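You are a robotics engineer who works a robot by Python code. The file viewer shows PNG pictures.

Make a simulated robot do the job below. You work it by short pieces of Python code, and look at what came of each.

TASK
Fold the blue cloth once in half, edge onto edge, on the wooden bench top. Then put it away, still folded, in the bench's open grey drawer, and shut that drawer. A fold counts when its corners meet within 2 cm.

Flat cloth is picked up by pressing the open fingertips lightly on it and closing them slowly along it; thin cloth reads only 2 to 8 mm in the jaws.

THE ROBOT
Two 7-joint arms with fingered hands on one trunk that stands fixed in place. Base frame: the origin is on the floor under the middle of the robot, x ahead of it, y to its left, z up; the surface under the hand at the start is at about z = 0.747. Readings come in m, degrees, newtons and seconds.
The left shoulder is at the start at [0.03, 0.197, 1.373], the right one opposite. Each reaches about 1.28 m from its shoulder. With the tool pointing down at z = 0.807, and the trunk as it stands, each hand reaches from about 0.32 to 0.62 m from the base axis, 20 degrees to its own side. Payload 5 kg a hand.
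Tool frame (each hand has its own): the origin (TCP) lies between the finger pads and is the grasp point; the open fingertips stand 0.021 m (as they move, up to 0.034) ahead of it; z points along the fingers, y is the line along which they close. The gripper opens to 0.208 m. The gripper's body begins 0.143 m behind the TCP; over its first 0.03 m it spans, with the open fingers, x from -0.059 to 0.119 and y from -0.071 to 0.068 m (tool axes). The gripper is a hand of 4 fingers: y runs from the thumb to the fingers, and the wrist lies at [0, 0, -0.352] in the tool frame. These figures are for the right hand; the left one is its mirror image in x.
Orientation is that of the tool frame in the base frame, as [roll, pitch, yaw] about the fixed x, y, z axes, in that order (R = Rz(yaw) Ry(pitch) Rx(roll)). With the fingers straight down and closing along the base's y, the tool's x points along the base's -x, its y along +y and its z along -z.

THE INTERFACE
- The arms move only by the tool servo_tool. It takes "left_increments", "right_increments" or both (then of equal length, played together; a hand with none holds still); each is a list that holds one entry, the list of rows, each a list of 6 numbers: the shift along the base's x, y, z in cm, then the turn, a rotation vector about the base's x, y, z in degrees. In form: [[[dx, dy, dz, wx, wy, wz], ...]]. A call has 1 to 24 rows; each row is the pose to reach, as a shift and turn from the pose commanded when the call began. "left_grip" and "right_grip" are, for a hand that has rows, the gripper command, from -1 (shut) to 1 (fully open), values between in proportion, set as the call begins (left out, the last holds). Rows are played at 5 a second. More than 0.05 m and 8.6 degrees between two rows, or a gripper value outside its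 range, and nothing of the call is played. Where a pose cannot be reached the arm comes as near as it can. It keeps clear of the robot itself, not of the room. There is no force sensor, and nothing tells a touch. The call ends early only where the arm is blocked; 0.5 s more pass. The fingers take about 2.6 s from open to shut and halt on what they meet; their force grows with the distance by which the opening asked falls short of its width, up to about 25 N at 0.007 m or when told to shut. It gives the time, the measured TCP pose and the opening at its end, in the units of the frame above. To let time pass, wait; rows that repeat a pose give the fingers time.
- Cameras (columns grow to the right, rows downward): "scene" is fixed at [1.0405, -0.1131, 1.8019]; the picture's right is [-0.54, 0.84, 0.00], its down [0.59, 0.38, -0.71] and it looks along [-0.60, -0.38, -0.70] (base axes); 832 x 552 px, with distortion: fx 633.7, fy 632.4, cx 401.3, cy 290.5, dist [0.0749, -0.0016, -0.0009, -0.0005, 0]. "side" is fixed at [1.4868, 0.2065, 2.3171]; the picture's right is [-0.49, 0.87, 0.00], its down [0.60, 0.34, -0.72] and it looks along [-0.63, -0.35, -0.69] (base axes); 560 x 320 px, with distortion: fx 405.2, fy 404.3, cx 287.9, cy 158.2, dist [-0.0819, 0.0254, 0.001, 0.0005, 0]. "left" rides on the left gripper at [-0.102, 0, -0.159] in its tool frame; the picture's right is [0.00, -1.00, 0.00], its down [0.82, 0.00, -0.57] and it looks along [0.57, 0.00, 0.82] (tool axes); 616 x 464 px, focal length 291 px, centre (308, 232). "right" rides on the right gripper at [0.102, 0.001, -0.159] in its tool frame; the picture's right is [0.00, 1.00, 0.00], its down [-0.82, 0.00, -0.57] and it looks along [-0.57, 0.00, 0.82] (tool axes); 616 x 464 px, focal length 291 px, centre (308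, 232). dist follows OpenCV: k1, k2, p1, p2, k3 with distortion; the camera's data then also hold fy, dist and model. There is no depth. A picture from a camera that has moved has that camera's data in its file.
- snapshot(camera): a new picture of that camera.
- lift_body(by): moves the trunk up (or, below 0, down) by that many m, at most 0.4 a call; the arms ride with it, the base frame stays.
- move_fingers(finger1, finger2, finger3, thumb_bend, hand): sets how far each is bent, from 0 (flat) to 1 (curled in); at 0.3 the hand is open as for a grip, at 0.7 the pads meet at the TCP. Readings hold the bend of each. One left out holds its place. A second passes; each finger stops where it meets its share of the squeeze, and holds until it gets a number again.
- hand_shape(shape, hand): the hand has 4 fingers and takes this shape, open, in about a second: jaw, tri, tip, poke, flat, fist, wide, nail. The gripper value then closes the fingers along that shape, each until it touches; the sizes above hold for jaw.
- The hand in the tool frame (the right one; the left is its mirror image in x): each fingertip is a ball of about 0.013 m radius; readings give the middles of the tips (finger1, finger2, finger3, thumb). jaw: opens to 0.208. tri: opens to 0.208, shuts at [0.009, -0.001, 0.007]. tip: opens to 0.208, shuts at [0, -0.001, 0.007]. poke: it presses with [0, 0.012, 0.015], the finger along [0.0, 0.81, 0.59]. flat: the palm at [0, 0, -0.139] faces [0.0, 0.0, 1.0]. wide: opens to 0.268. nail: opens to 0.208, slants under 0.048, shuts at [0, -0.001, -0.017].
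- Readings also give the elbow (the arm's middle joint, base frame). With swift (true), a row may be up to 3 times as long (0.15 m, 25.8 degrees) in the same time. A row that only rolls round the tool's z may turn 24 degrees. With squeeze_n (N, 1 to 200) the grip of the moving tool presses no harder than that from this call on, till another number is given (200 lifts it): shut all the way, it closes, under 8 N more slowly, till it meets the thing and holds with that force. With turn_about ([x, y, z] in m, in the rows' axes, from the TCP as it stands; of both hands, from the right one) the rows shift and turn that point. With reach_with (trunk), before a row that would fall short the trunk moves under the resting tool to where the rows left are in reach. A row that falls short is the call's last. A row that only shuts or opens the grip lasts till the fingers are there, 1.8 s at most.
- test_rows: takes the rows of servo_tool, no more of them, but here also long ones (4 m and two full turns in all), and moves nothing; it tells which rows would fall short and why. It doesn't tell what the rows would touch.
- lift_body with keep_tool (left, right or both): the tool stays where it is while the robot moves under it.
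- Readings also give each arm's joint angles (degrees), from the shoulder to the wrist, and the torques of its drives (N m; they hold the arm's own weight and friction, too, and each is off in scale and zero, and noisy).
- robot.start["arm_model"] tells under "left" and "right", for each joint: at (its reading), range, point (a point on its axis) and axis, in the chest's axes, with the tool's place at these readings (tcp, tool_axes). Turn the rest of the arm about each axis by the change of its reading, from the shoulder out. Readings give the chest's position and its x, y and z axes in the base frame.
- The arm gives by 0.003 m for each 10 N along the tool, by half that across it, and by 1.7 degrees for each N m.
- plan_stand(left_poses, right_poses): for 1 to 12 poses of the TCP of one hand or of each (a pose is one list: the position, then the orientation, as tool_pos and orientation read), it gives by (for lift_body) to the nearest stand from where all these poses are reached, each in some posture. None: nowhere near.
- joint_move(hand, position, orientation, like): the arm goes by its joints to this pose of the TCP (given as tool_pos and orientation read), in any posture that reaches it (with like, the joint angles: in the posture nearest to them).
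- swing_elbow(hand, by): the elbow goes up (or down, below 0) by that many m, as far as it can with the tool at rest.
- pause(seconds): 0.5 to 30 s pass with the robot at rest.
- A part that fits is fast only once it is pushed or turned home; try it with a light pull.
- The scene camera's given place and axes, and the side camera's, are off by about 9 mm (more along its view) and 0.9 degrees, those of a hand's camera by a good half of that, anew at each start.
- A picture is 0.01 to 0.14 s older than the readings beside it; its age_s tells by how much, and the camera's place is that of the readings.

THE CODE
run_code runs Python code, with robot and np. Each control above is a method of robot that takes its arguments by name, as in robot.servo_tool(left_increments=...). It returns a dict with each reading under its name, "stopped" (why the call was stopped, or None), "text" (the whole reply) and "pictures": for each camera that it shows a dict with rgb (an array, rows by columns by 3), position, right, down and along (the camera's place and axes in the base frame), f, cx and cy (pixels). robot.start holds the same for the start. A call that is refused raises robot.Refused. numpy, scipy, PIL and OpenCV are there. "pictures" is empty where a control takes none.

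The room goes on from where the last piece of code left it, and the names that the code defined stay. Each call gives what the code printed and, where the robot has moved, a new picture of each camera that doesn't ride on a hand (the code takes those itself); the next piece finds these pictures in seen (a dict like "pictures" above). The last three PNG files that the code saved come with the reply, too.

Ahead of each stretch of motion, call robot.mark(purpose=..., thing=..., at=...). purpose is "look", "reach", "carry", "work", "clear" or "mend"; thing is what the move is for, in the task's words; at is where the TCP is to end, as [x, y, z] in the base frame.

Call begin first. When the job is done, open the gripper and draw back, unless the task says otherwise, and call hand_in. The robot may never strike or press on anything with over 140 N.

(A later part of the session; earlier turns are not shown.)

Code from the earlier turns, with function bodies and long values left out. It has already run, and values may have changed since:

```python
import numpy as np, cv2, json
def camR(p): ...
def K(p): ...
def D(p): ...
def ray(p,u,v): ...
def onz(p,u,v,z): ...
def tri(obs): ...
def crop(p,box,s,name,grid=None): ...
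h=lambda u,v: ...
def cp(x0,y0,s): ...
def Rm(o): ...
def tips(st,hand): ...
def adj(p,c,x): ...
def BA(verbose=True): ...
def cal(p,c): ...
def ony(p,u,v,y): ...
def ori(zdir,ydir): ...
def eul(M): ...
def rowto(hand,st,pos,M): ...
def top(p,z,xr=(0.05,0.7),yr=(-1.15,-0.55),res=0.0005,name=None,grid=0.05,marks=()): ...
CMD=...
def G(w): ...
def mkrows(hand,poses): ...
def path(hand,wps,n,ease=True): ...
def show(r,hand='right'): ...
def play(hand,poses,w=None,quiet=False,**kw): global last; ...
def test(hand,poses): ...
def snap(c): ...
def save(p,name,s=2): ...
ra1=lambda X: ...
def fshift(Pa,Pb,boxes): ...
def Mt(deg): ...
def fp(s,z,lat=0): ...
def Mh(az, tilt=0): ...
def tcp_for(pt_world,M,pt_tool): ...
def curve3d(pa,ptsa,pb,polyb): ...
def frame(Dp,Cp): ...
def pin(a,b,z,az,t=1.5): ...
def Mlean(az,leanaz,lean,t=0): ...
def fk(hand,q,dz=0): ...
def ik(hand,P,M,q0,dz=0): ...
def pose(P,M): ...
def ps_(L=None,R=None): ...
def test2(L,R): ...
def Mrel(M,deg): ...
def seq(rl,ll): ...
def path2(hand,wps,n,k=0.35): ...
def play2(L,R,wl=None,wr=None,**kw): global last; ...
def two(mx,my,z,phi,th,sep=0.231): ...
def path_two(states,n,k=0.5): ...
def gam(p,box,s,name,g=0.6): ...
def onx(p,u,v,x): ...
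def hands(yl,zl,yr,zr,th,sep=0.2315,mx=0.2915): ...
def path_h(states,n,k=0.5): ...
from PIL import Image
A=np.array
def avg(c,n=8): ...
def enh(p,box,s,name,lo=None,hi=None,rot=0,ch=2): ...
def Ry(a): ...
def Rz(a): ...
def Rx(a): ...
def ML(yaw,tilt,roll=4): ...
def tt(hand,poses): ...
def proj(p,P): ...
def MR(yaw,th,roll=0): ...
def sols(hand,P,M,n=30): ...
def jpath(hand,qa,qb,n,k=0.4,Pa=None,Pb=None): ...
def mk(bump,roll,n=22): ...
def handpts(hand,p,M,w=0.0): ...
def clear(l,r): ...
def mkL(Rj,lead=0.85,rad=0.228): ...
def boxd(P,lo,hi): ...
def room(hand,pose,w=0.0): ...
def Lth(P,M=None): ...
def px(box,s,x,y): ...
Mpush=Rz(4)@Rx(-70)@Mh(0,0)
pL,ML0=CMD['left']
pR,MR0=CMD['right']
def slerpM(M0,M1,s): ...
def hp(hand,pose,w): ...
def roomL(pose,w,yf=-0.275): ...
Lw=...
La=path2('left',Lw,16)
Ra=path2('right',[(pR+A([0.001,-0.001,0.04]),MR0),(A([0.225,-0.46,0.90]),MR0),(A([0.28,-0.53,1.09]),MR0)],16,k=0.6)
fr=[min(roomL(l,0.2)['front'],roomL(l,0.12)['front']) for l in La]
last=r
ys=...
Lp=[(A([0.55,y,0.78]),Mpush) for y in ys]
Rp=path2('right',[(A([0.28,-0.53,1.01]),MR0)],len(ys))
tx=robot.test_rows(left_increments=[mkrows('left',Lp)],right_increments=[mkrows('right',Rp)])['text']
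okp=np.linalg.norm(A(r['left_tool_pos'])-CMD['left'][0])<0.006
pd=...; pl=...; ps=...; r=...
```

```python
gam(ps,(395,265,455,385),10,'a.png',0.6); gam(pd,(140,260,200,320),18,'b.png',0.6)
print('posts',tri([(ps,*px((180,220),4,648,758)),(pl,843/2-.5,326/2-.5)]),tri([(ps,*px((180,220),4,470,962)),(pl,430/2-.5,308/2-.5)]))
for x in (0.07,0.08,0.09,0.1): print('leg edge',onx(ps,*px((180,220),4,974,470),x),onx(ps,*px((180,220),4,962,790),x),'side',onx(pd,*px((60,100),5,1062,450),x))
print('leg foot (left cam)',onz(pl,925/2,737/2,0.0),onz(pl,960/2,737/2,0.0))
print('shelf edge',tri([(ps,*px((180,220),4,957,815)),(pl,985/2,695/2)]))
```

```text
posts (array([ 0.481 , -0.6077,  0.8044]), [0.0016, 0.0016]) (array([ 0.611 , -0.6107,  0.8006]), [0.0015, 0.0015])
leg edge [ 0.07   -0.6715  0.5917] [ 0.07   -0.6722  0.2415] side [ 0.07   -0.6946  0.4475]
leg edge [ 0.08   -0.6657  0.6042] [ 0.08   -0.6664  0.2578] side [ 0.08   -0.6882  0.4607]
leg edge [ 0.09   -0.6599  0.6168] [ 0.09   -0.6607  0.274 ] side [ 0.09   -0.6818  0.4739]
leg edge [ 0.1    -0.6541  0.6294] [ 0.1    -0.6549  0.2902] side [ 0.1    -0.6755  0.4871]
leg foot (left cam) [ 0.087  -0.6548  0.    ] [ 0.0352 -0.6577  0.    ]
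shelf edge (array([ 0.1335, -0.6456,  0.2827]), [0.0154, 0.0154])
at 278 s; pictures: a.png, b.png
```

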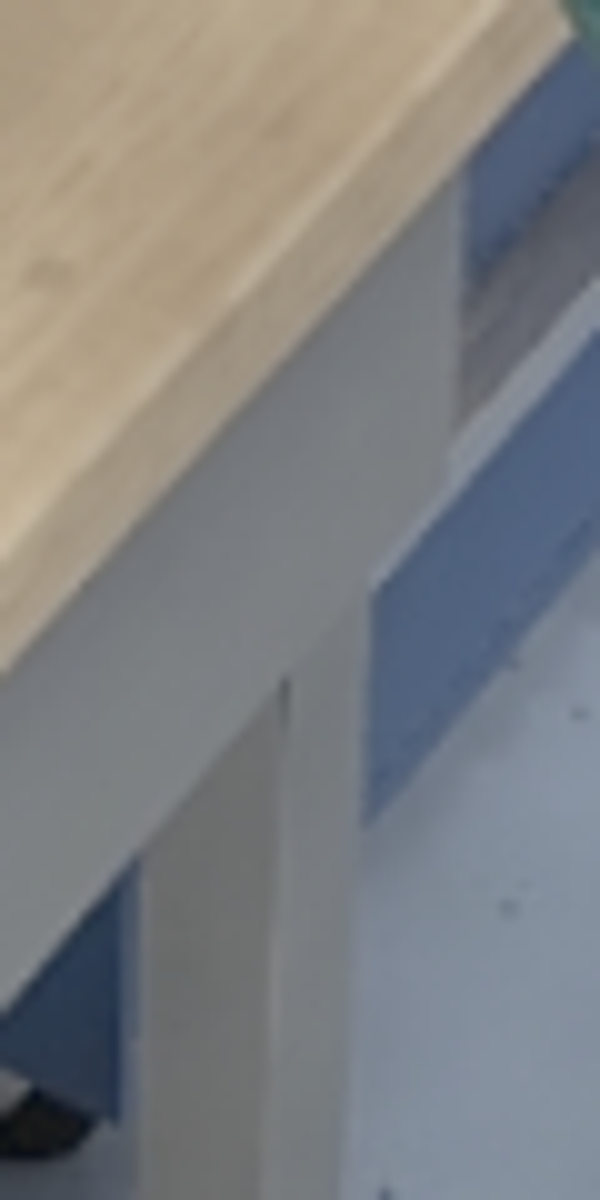

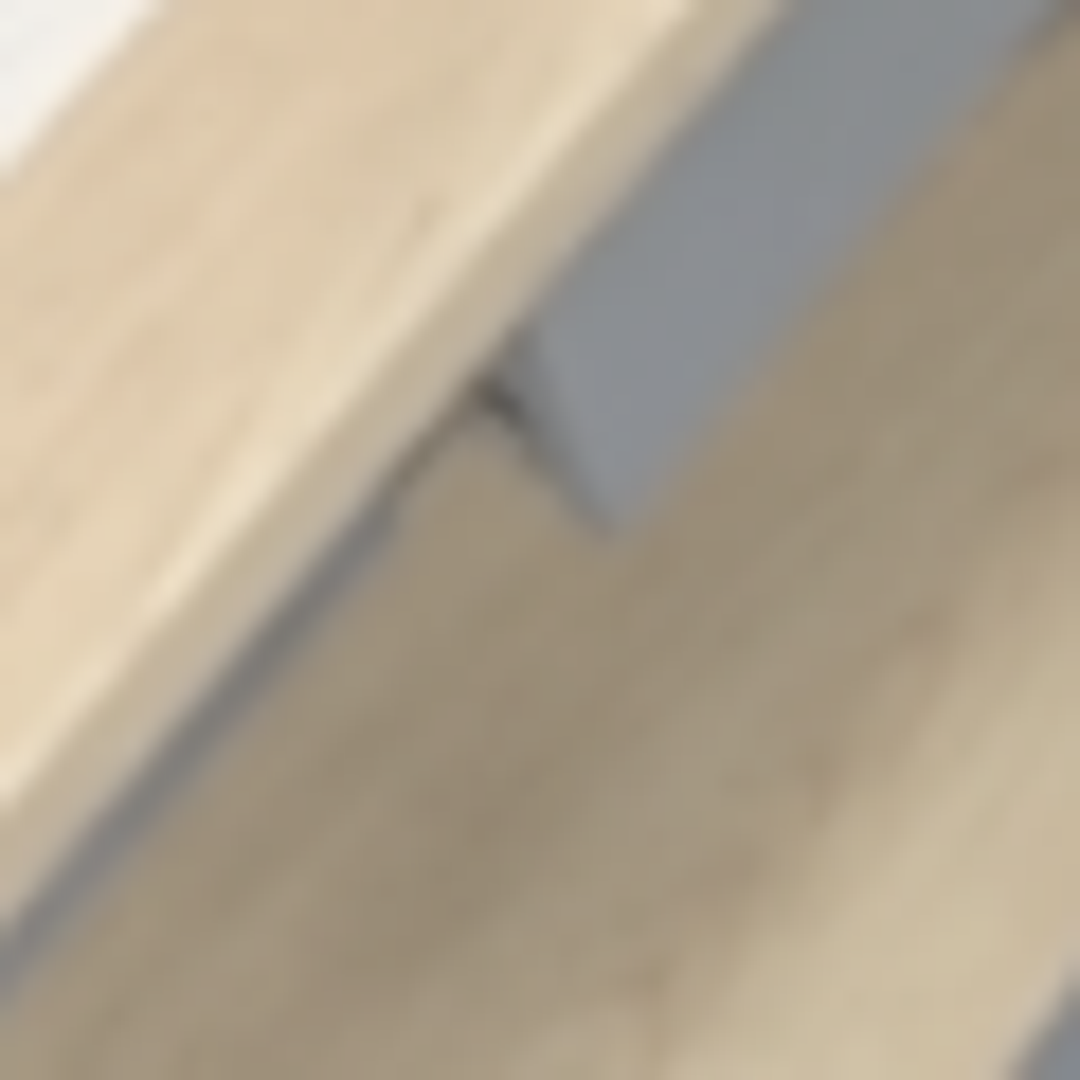

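```python
robot.mark(purpose='work',thing='grey drawer',at=[0.55,-0.63,0.78])
def tipy(r): 
    T=tips(r,'left'); return (T[0,1]+T[3,1])/2
y0=-0.583; t0=tipy(last); print(t0)
for ys in ([-0.591,-0.600,-0.608,-0.614],[-0.619,-0.623],[-0.628,-0.632],[-0.636,-0.640]):
    r=play('left',[(A([0.55,y,0.78]),Mpush) for y in ys],quiet=True)
    t1=tipy(r); lag=(y0-ys[-1])-(t0-t1)
    print('cmd',ys[-1],'pos',r['left_tool_pos'],'tip',round(t1,4),'lag',round(lag,4),'tau',r['left_joint torques'],r['left_fingertips'],r['stopped'])
    if lag>0.004 or r['stopped']: break
ps=cal(avg('scene',8),'scene'); pl=avg('left',4); pd=avg('side',8)
gam(ps,(180,220,520,552),4,'a.png',0.7)
gam(pl,(0,0,616,464),2,'b.png',0.7); gam(pd,(140,260,200,320),18,'c.png',0.6)
```

```text
-0.592947168414182
cmd -0.614 pos [0.55, -0.6116, 0.7799] tip -0.625 lag -0.001 tau [-11.2, -45.88, 12.6, -11.15, -0.21, -5.05, 0.04] [[-0.0367, 0.1126, 0.0088], [0.0, 0.1129, 0.0089], [0.0369, 0.1132, 0.0093], [-0.0002, -0.1145, 0.0062]] None
cmd -0.623 pos [0.5478, -0.6227, 0.7794] tip -0.6361 lag -0.0031 tau [-11.09, -45.92, 12.03, -11.07, -0.08, -5.17, 0.24] [[-0.0367, 0.1126, 0.0088], [0.0, 0.1129, 0.0089], [0.0369, 0.1132, 0.0093], [-0.0002, -0.1145, 0.0062]] None
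cmd -0.632 pos [0.5482, -0.6271, 0.7796] tip -0.6404 lag 0.0016 tau [-14.87, -47.41, 16.49, -12.98, 0.12, -6.09, 0.27] [[-0.0368, 0.1138, 0.0085], [0.0, 0.1129, 0.0089], [0.0369, 0.1132, 0.0093], [-0.0002, -0.1161, 0.0061]] None
cmd -0.64 pos [0.5486, -0.6277, 0.7796] tip -0.64 lag 0.0099 tau [-23.07, -46.17, 22.48, -14.38, 0.36, -7.48, 0.48] [[-0.0368, 0.1138, 0.0085], [0.0, 0.1129, 0.0089], [0.0369, 0.1132, 0.0093], [0.0004, -0.117, 0.0046]] None
at 283 s; pictures: scene, side, a.png, b.png, c.png
```

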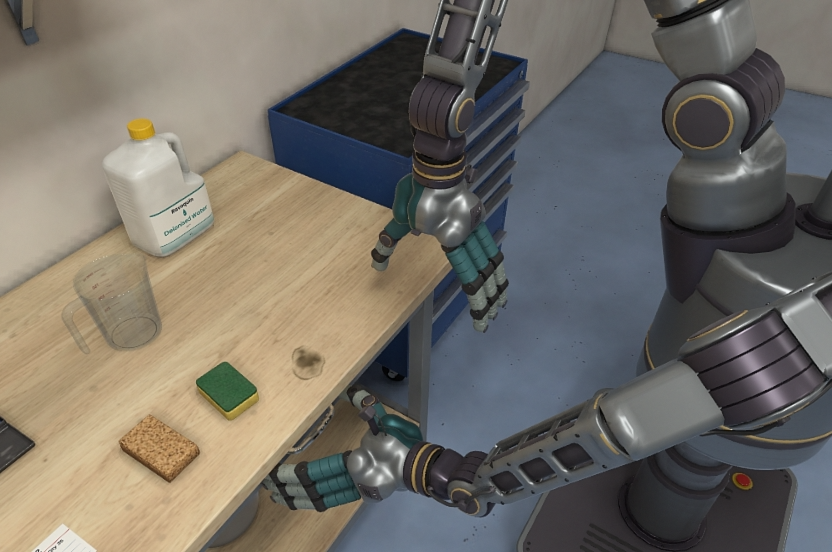

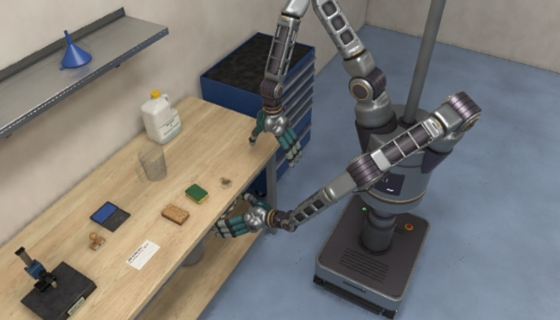

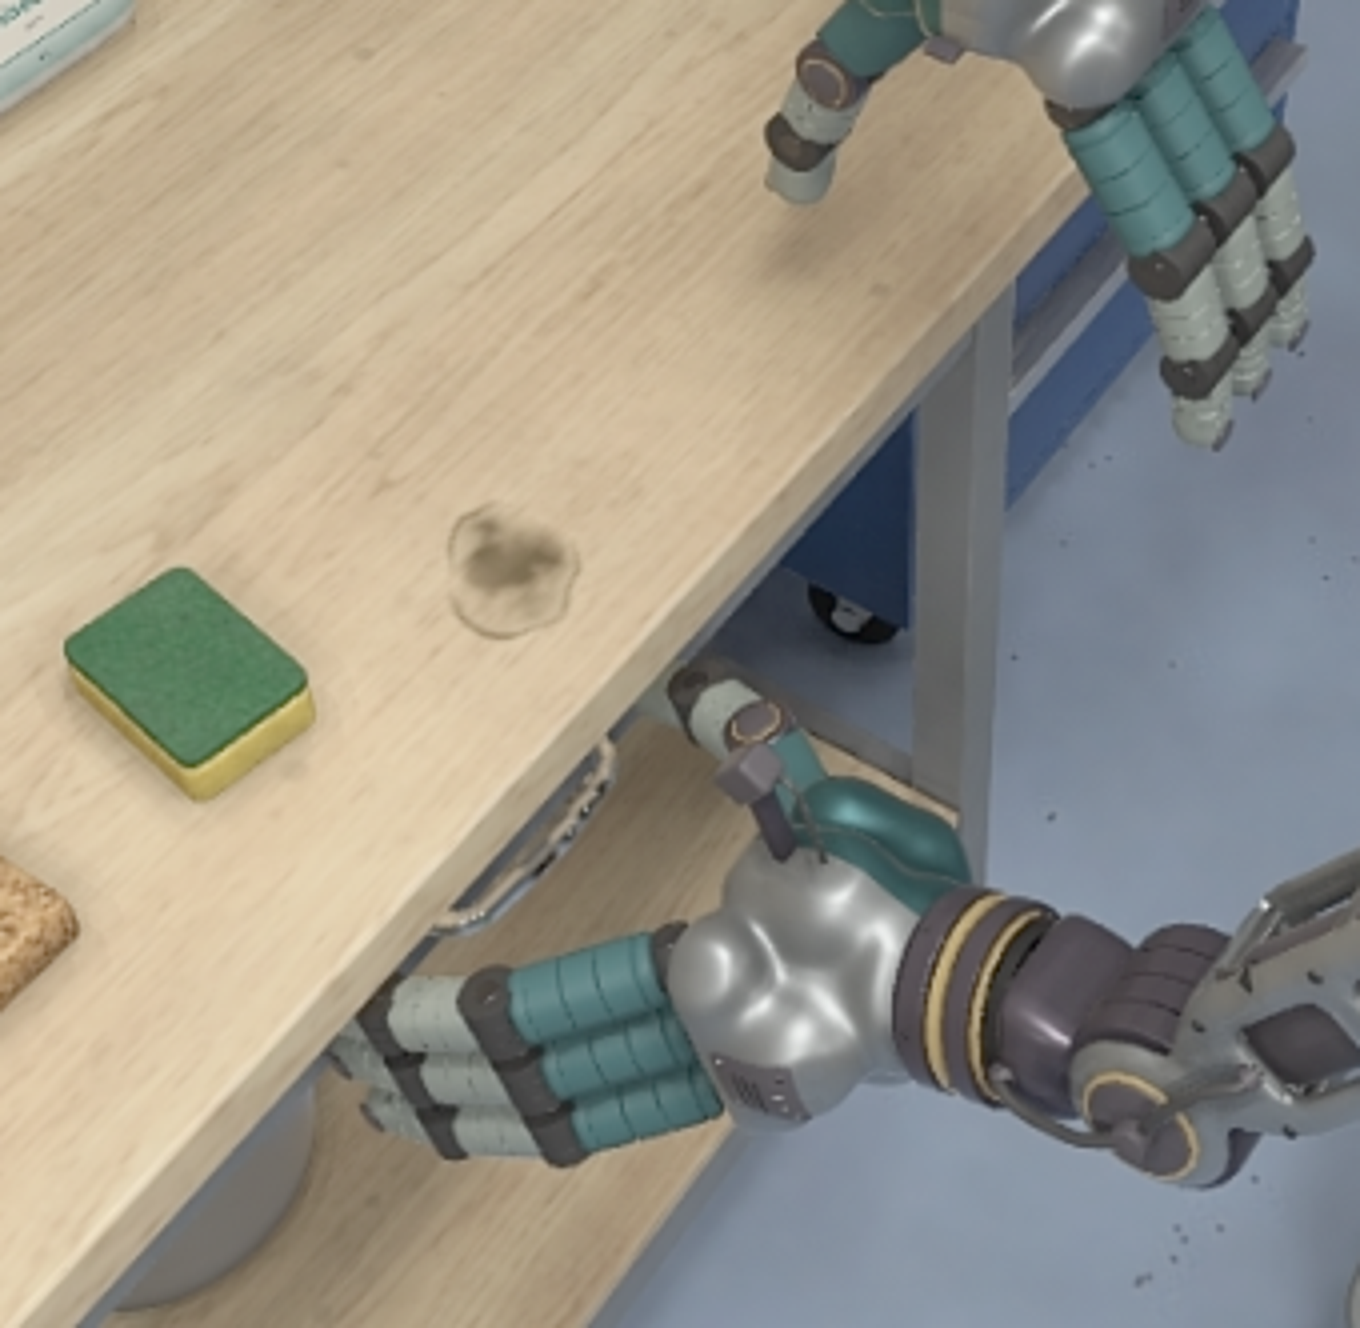

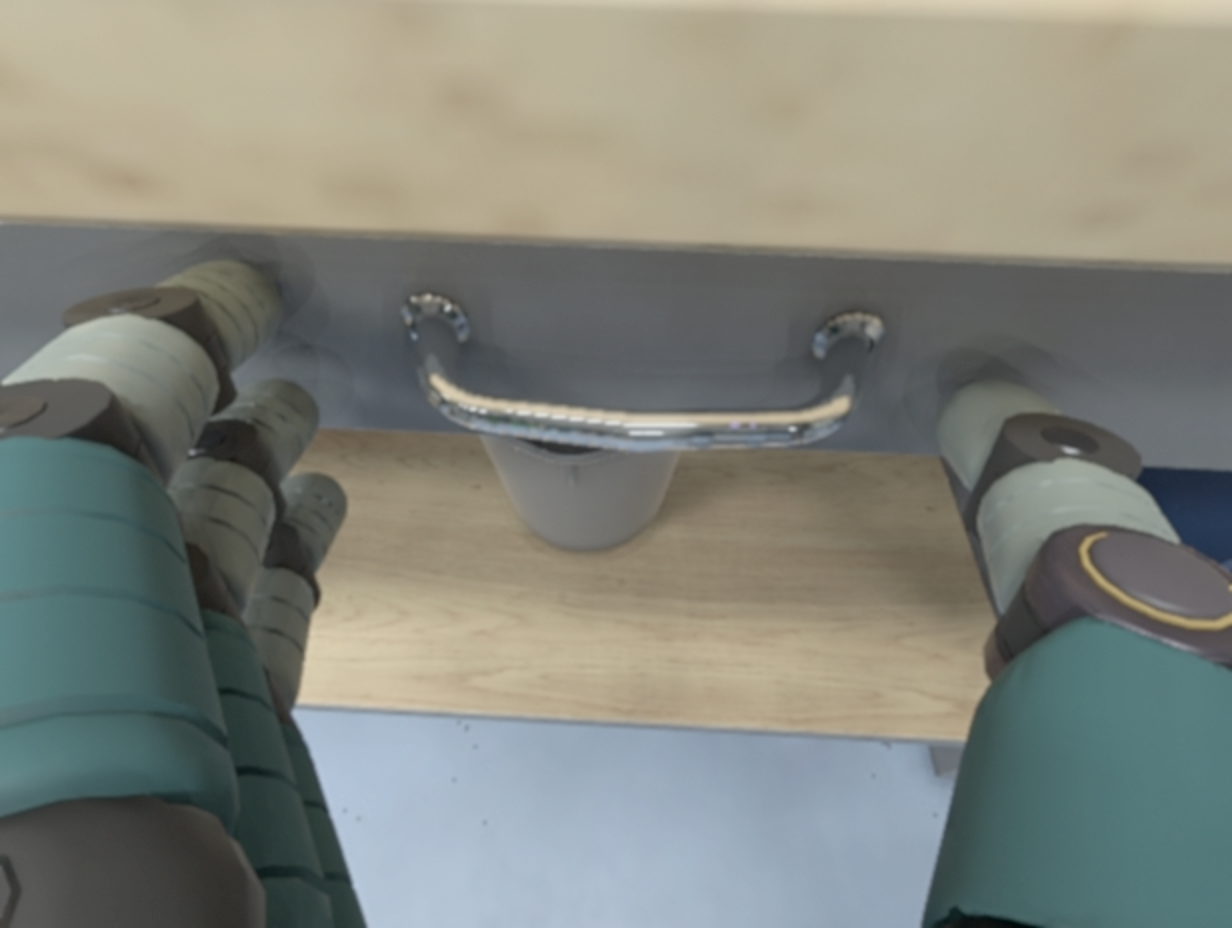

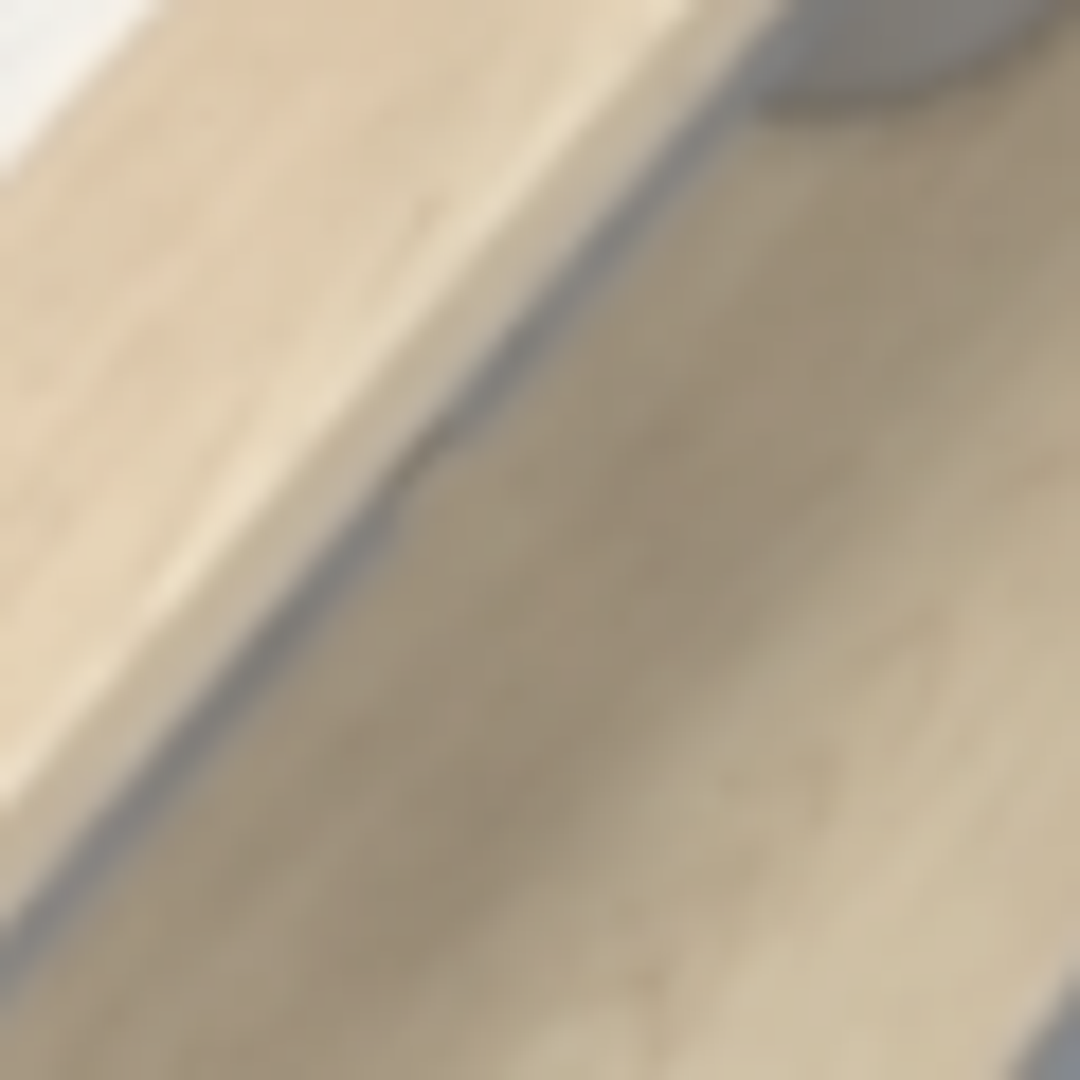

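```python
Lb=path2('left',[(A([0.55,-0.56,0.78]),Mpush),(A([0.55,-0.42,0.82]),Mpush)],9,k=0.6)
print(robot.test_rows(left_increments=[mkrows('left',Lb)])['text'])
robot.mark(purpose='clear',thing='grey drawer',at=[0.55,-0.42,0.82])
r=play('left',Lb,w=0.208)
ps=cal(avg('scene',8),'scene'); pl=avg('left',4); pd=avg('side',8)
s0=robot.start['pictures']['scene']['rgb']
Image.fromarray(np.vstack([s0,ps['rgb']])).save('a.png')
gam(pl,(0,0,616,464),2,'b.png',0.7); gam(pd,(140,260,200,320),14,'c.png',0.6)
```

```text
every row is in reach
left fingertips at the last pose, as now bent (base frame): [[0.663, -0.431, 0.852], [0.662, -0.42, 0.817], [0.661, -0.407, 0.782], [0.432, -0.432, 0.818]]
t 285.6 stopped None pos [0.5483, -0.418, 0.8219] cmd [ 0.55 -0.42  0.82] ori [-179.6, 70.0, 94.4] w 0.2078
  tips [[-0.0372, 0.1173, 0.0086], [-0.0001, 0.1164, 0.0088], [0.0372, 0.1168, 0.0089], [-0.0003, -0.1202, 0.0061]] bend [0.3, 0.3, 0.3, 0.3] tipz [0.8536 0.8187 0.7836 0.8204]
  q [-11.0, 89.1, 3.7, 92.8, -71.3, -47.1, 84.3] tau [-12.47, -39.18, 11.7, -6.38, -0.42, -5.26, 0.0] elbow [0.4987, 0.0973, 1.3497] chest [0.004, -0.004, 1.348]
at 286 s; pictures: scene, side, a.png, b.png, c.png
```

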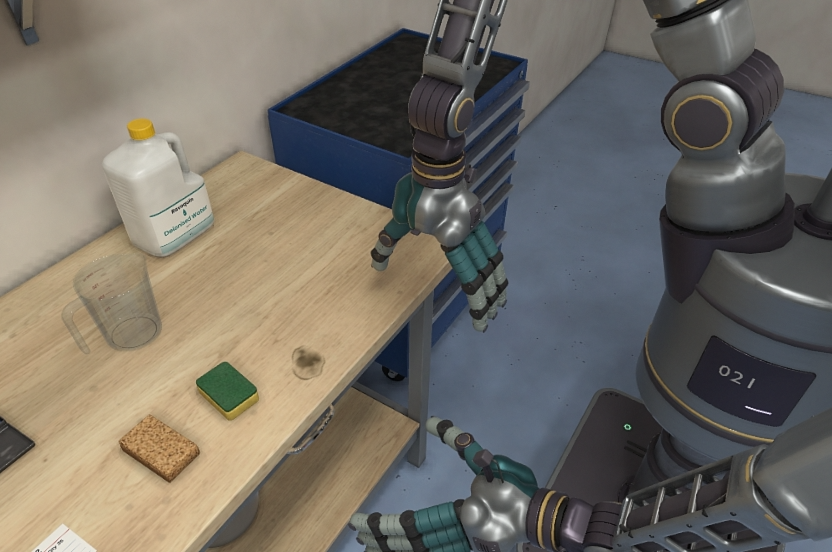

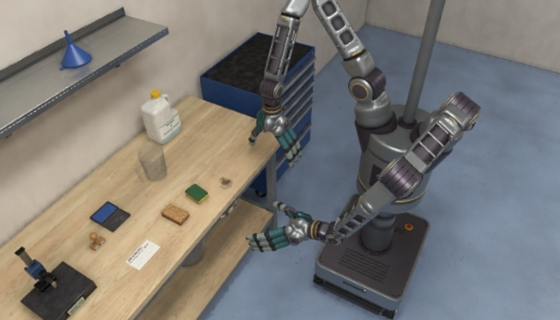

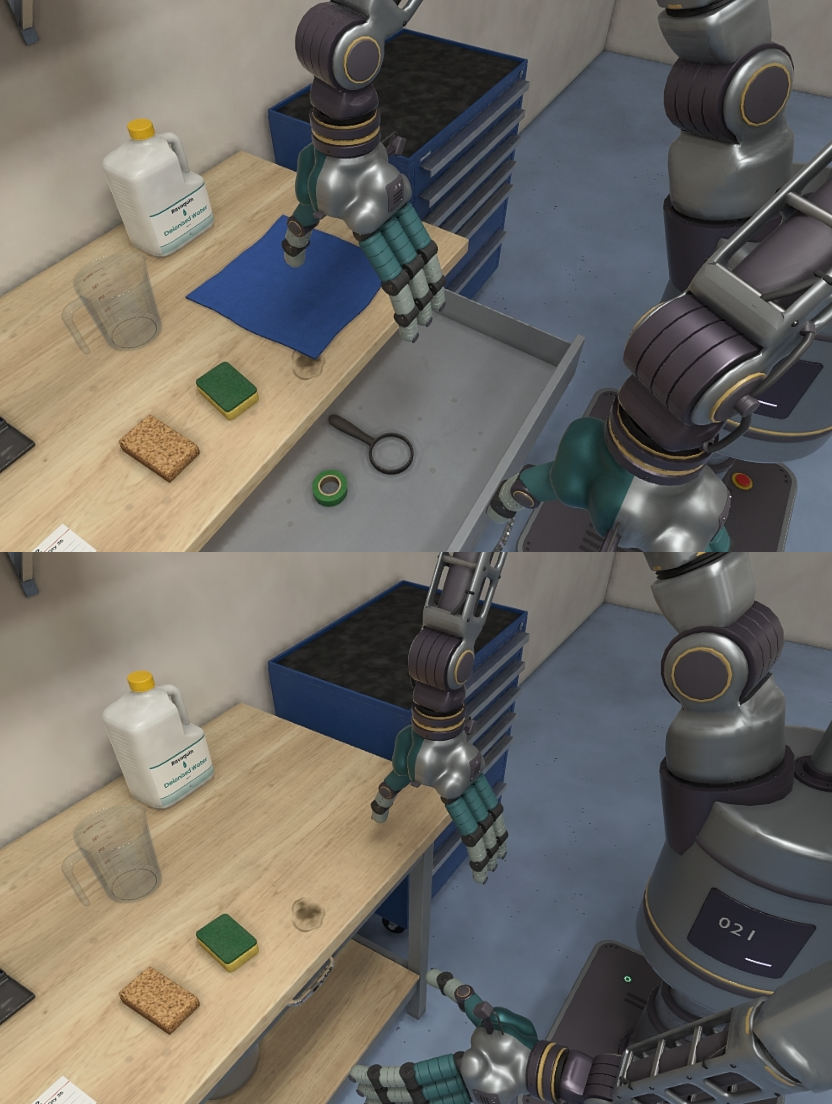

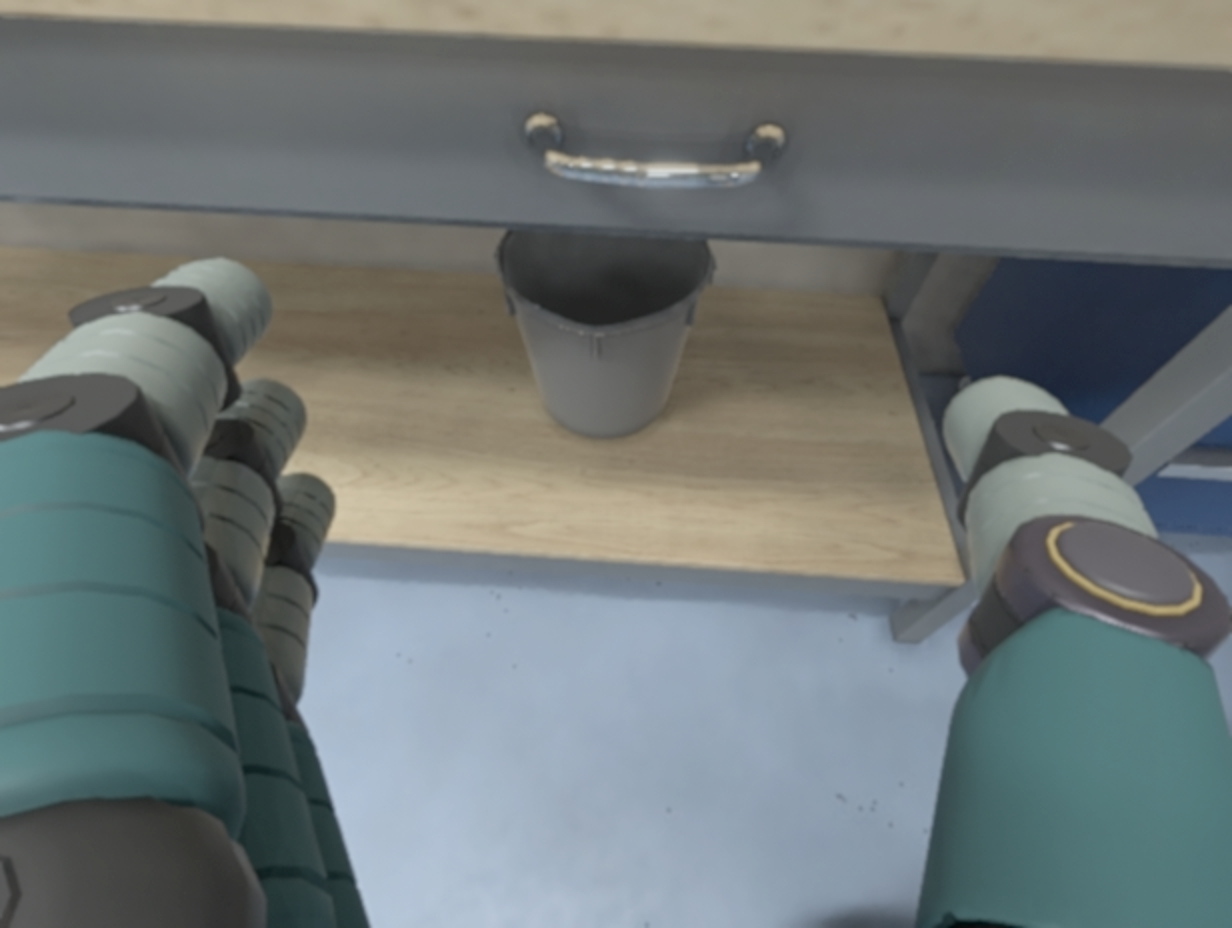

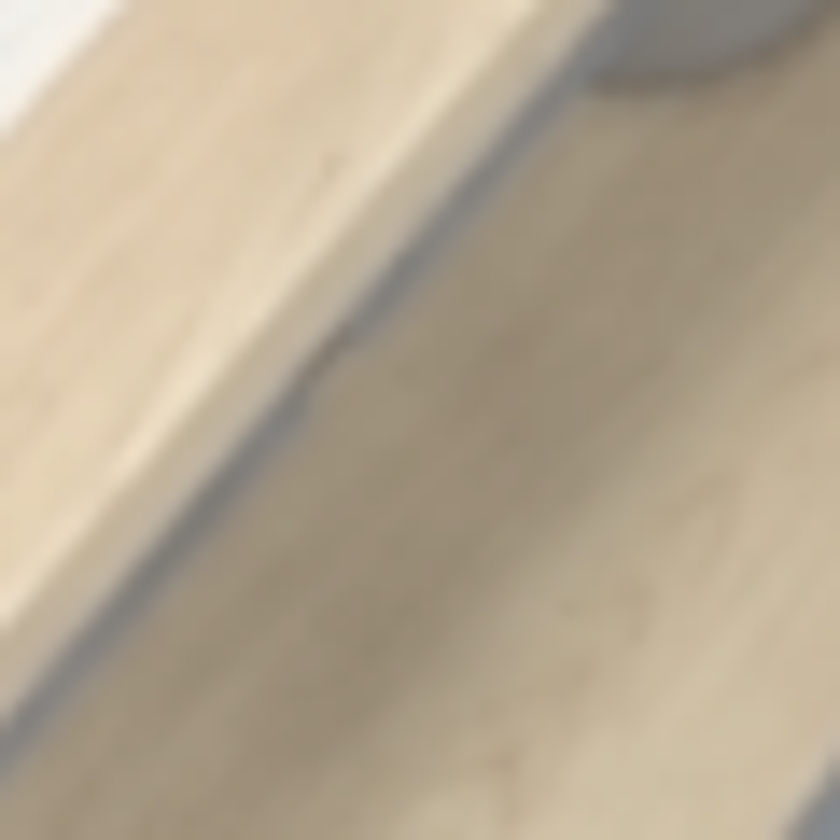

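Request:
hand_in()

```text
Handed in.
```

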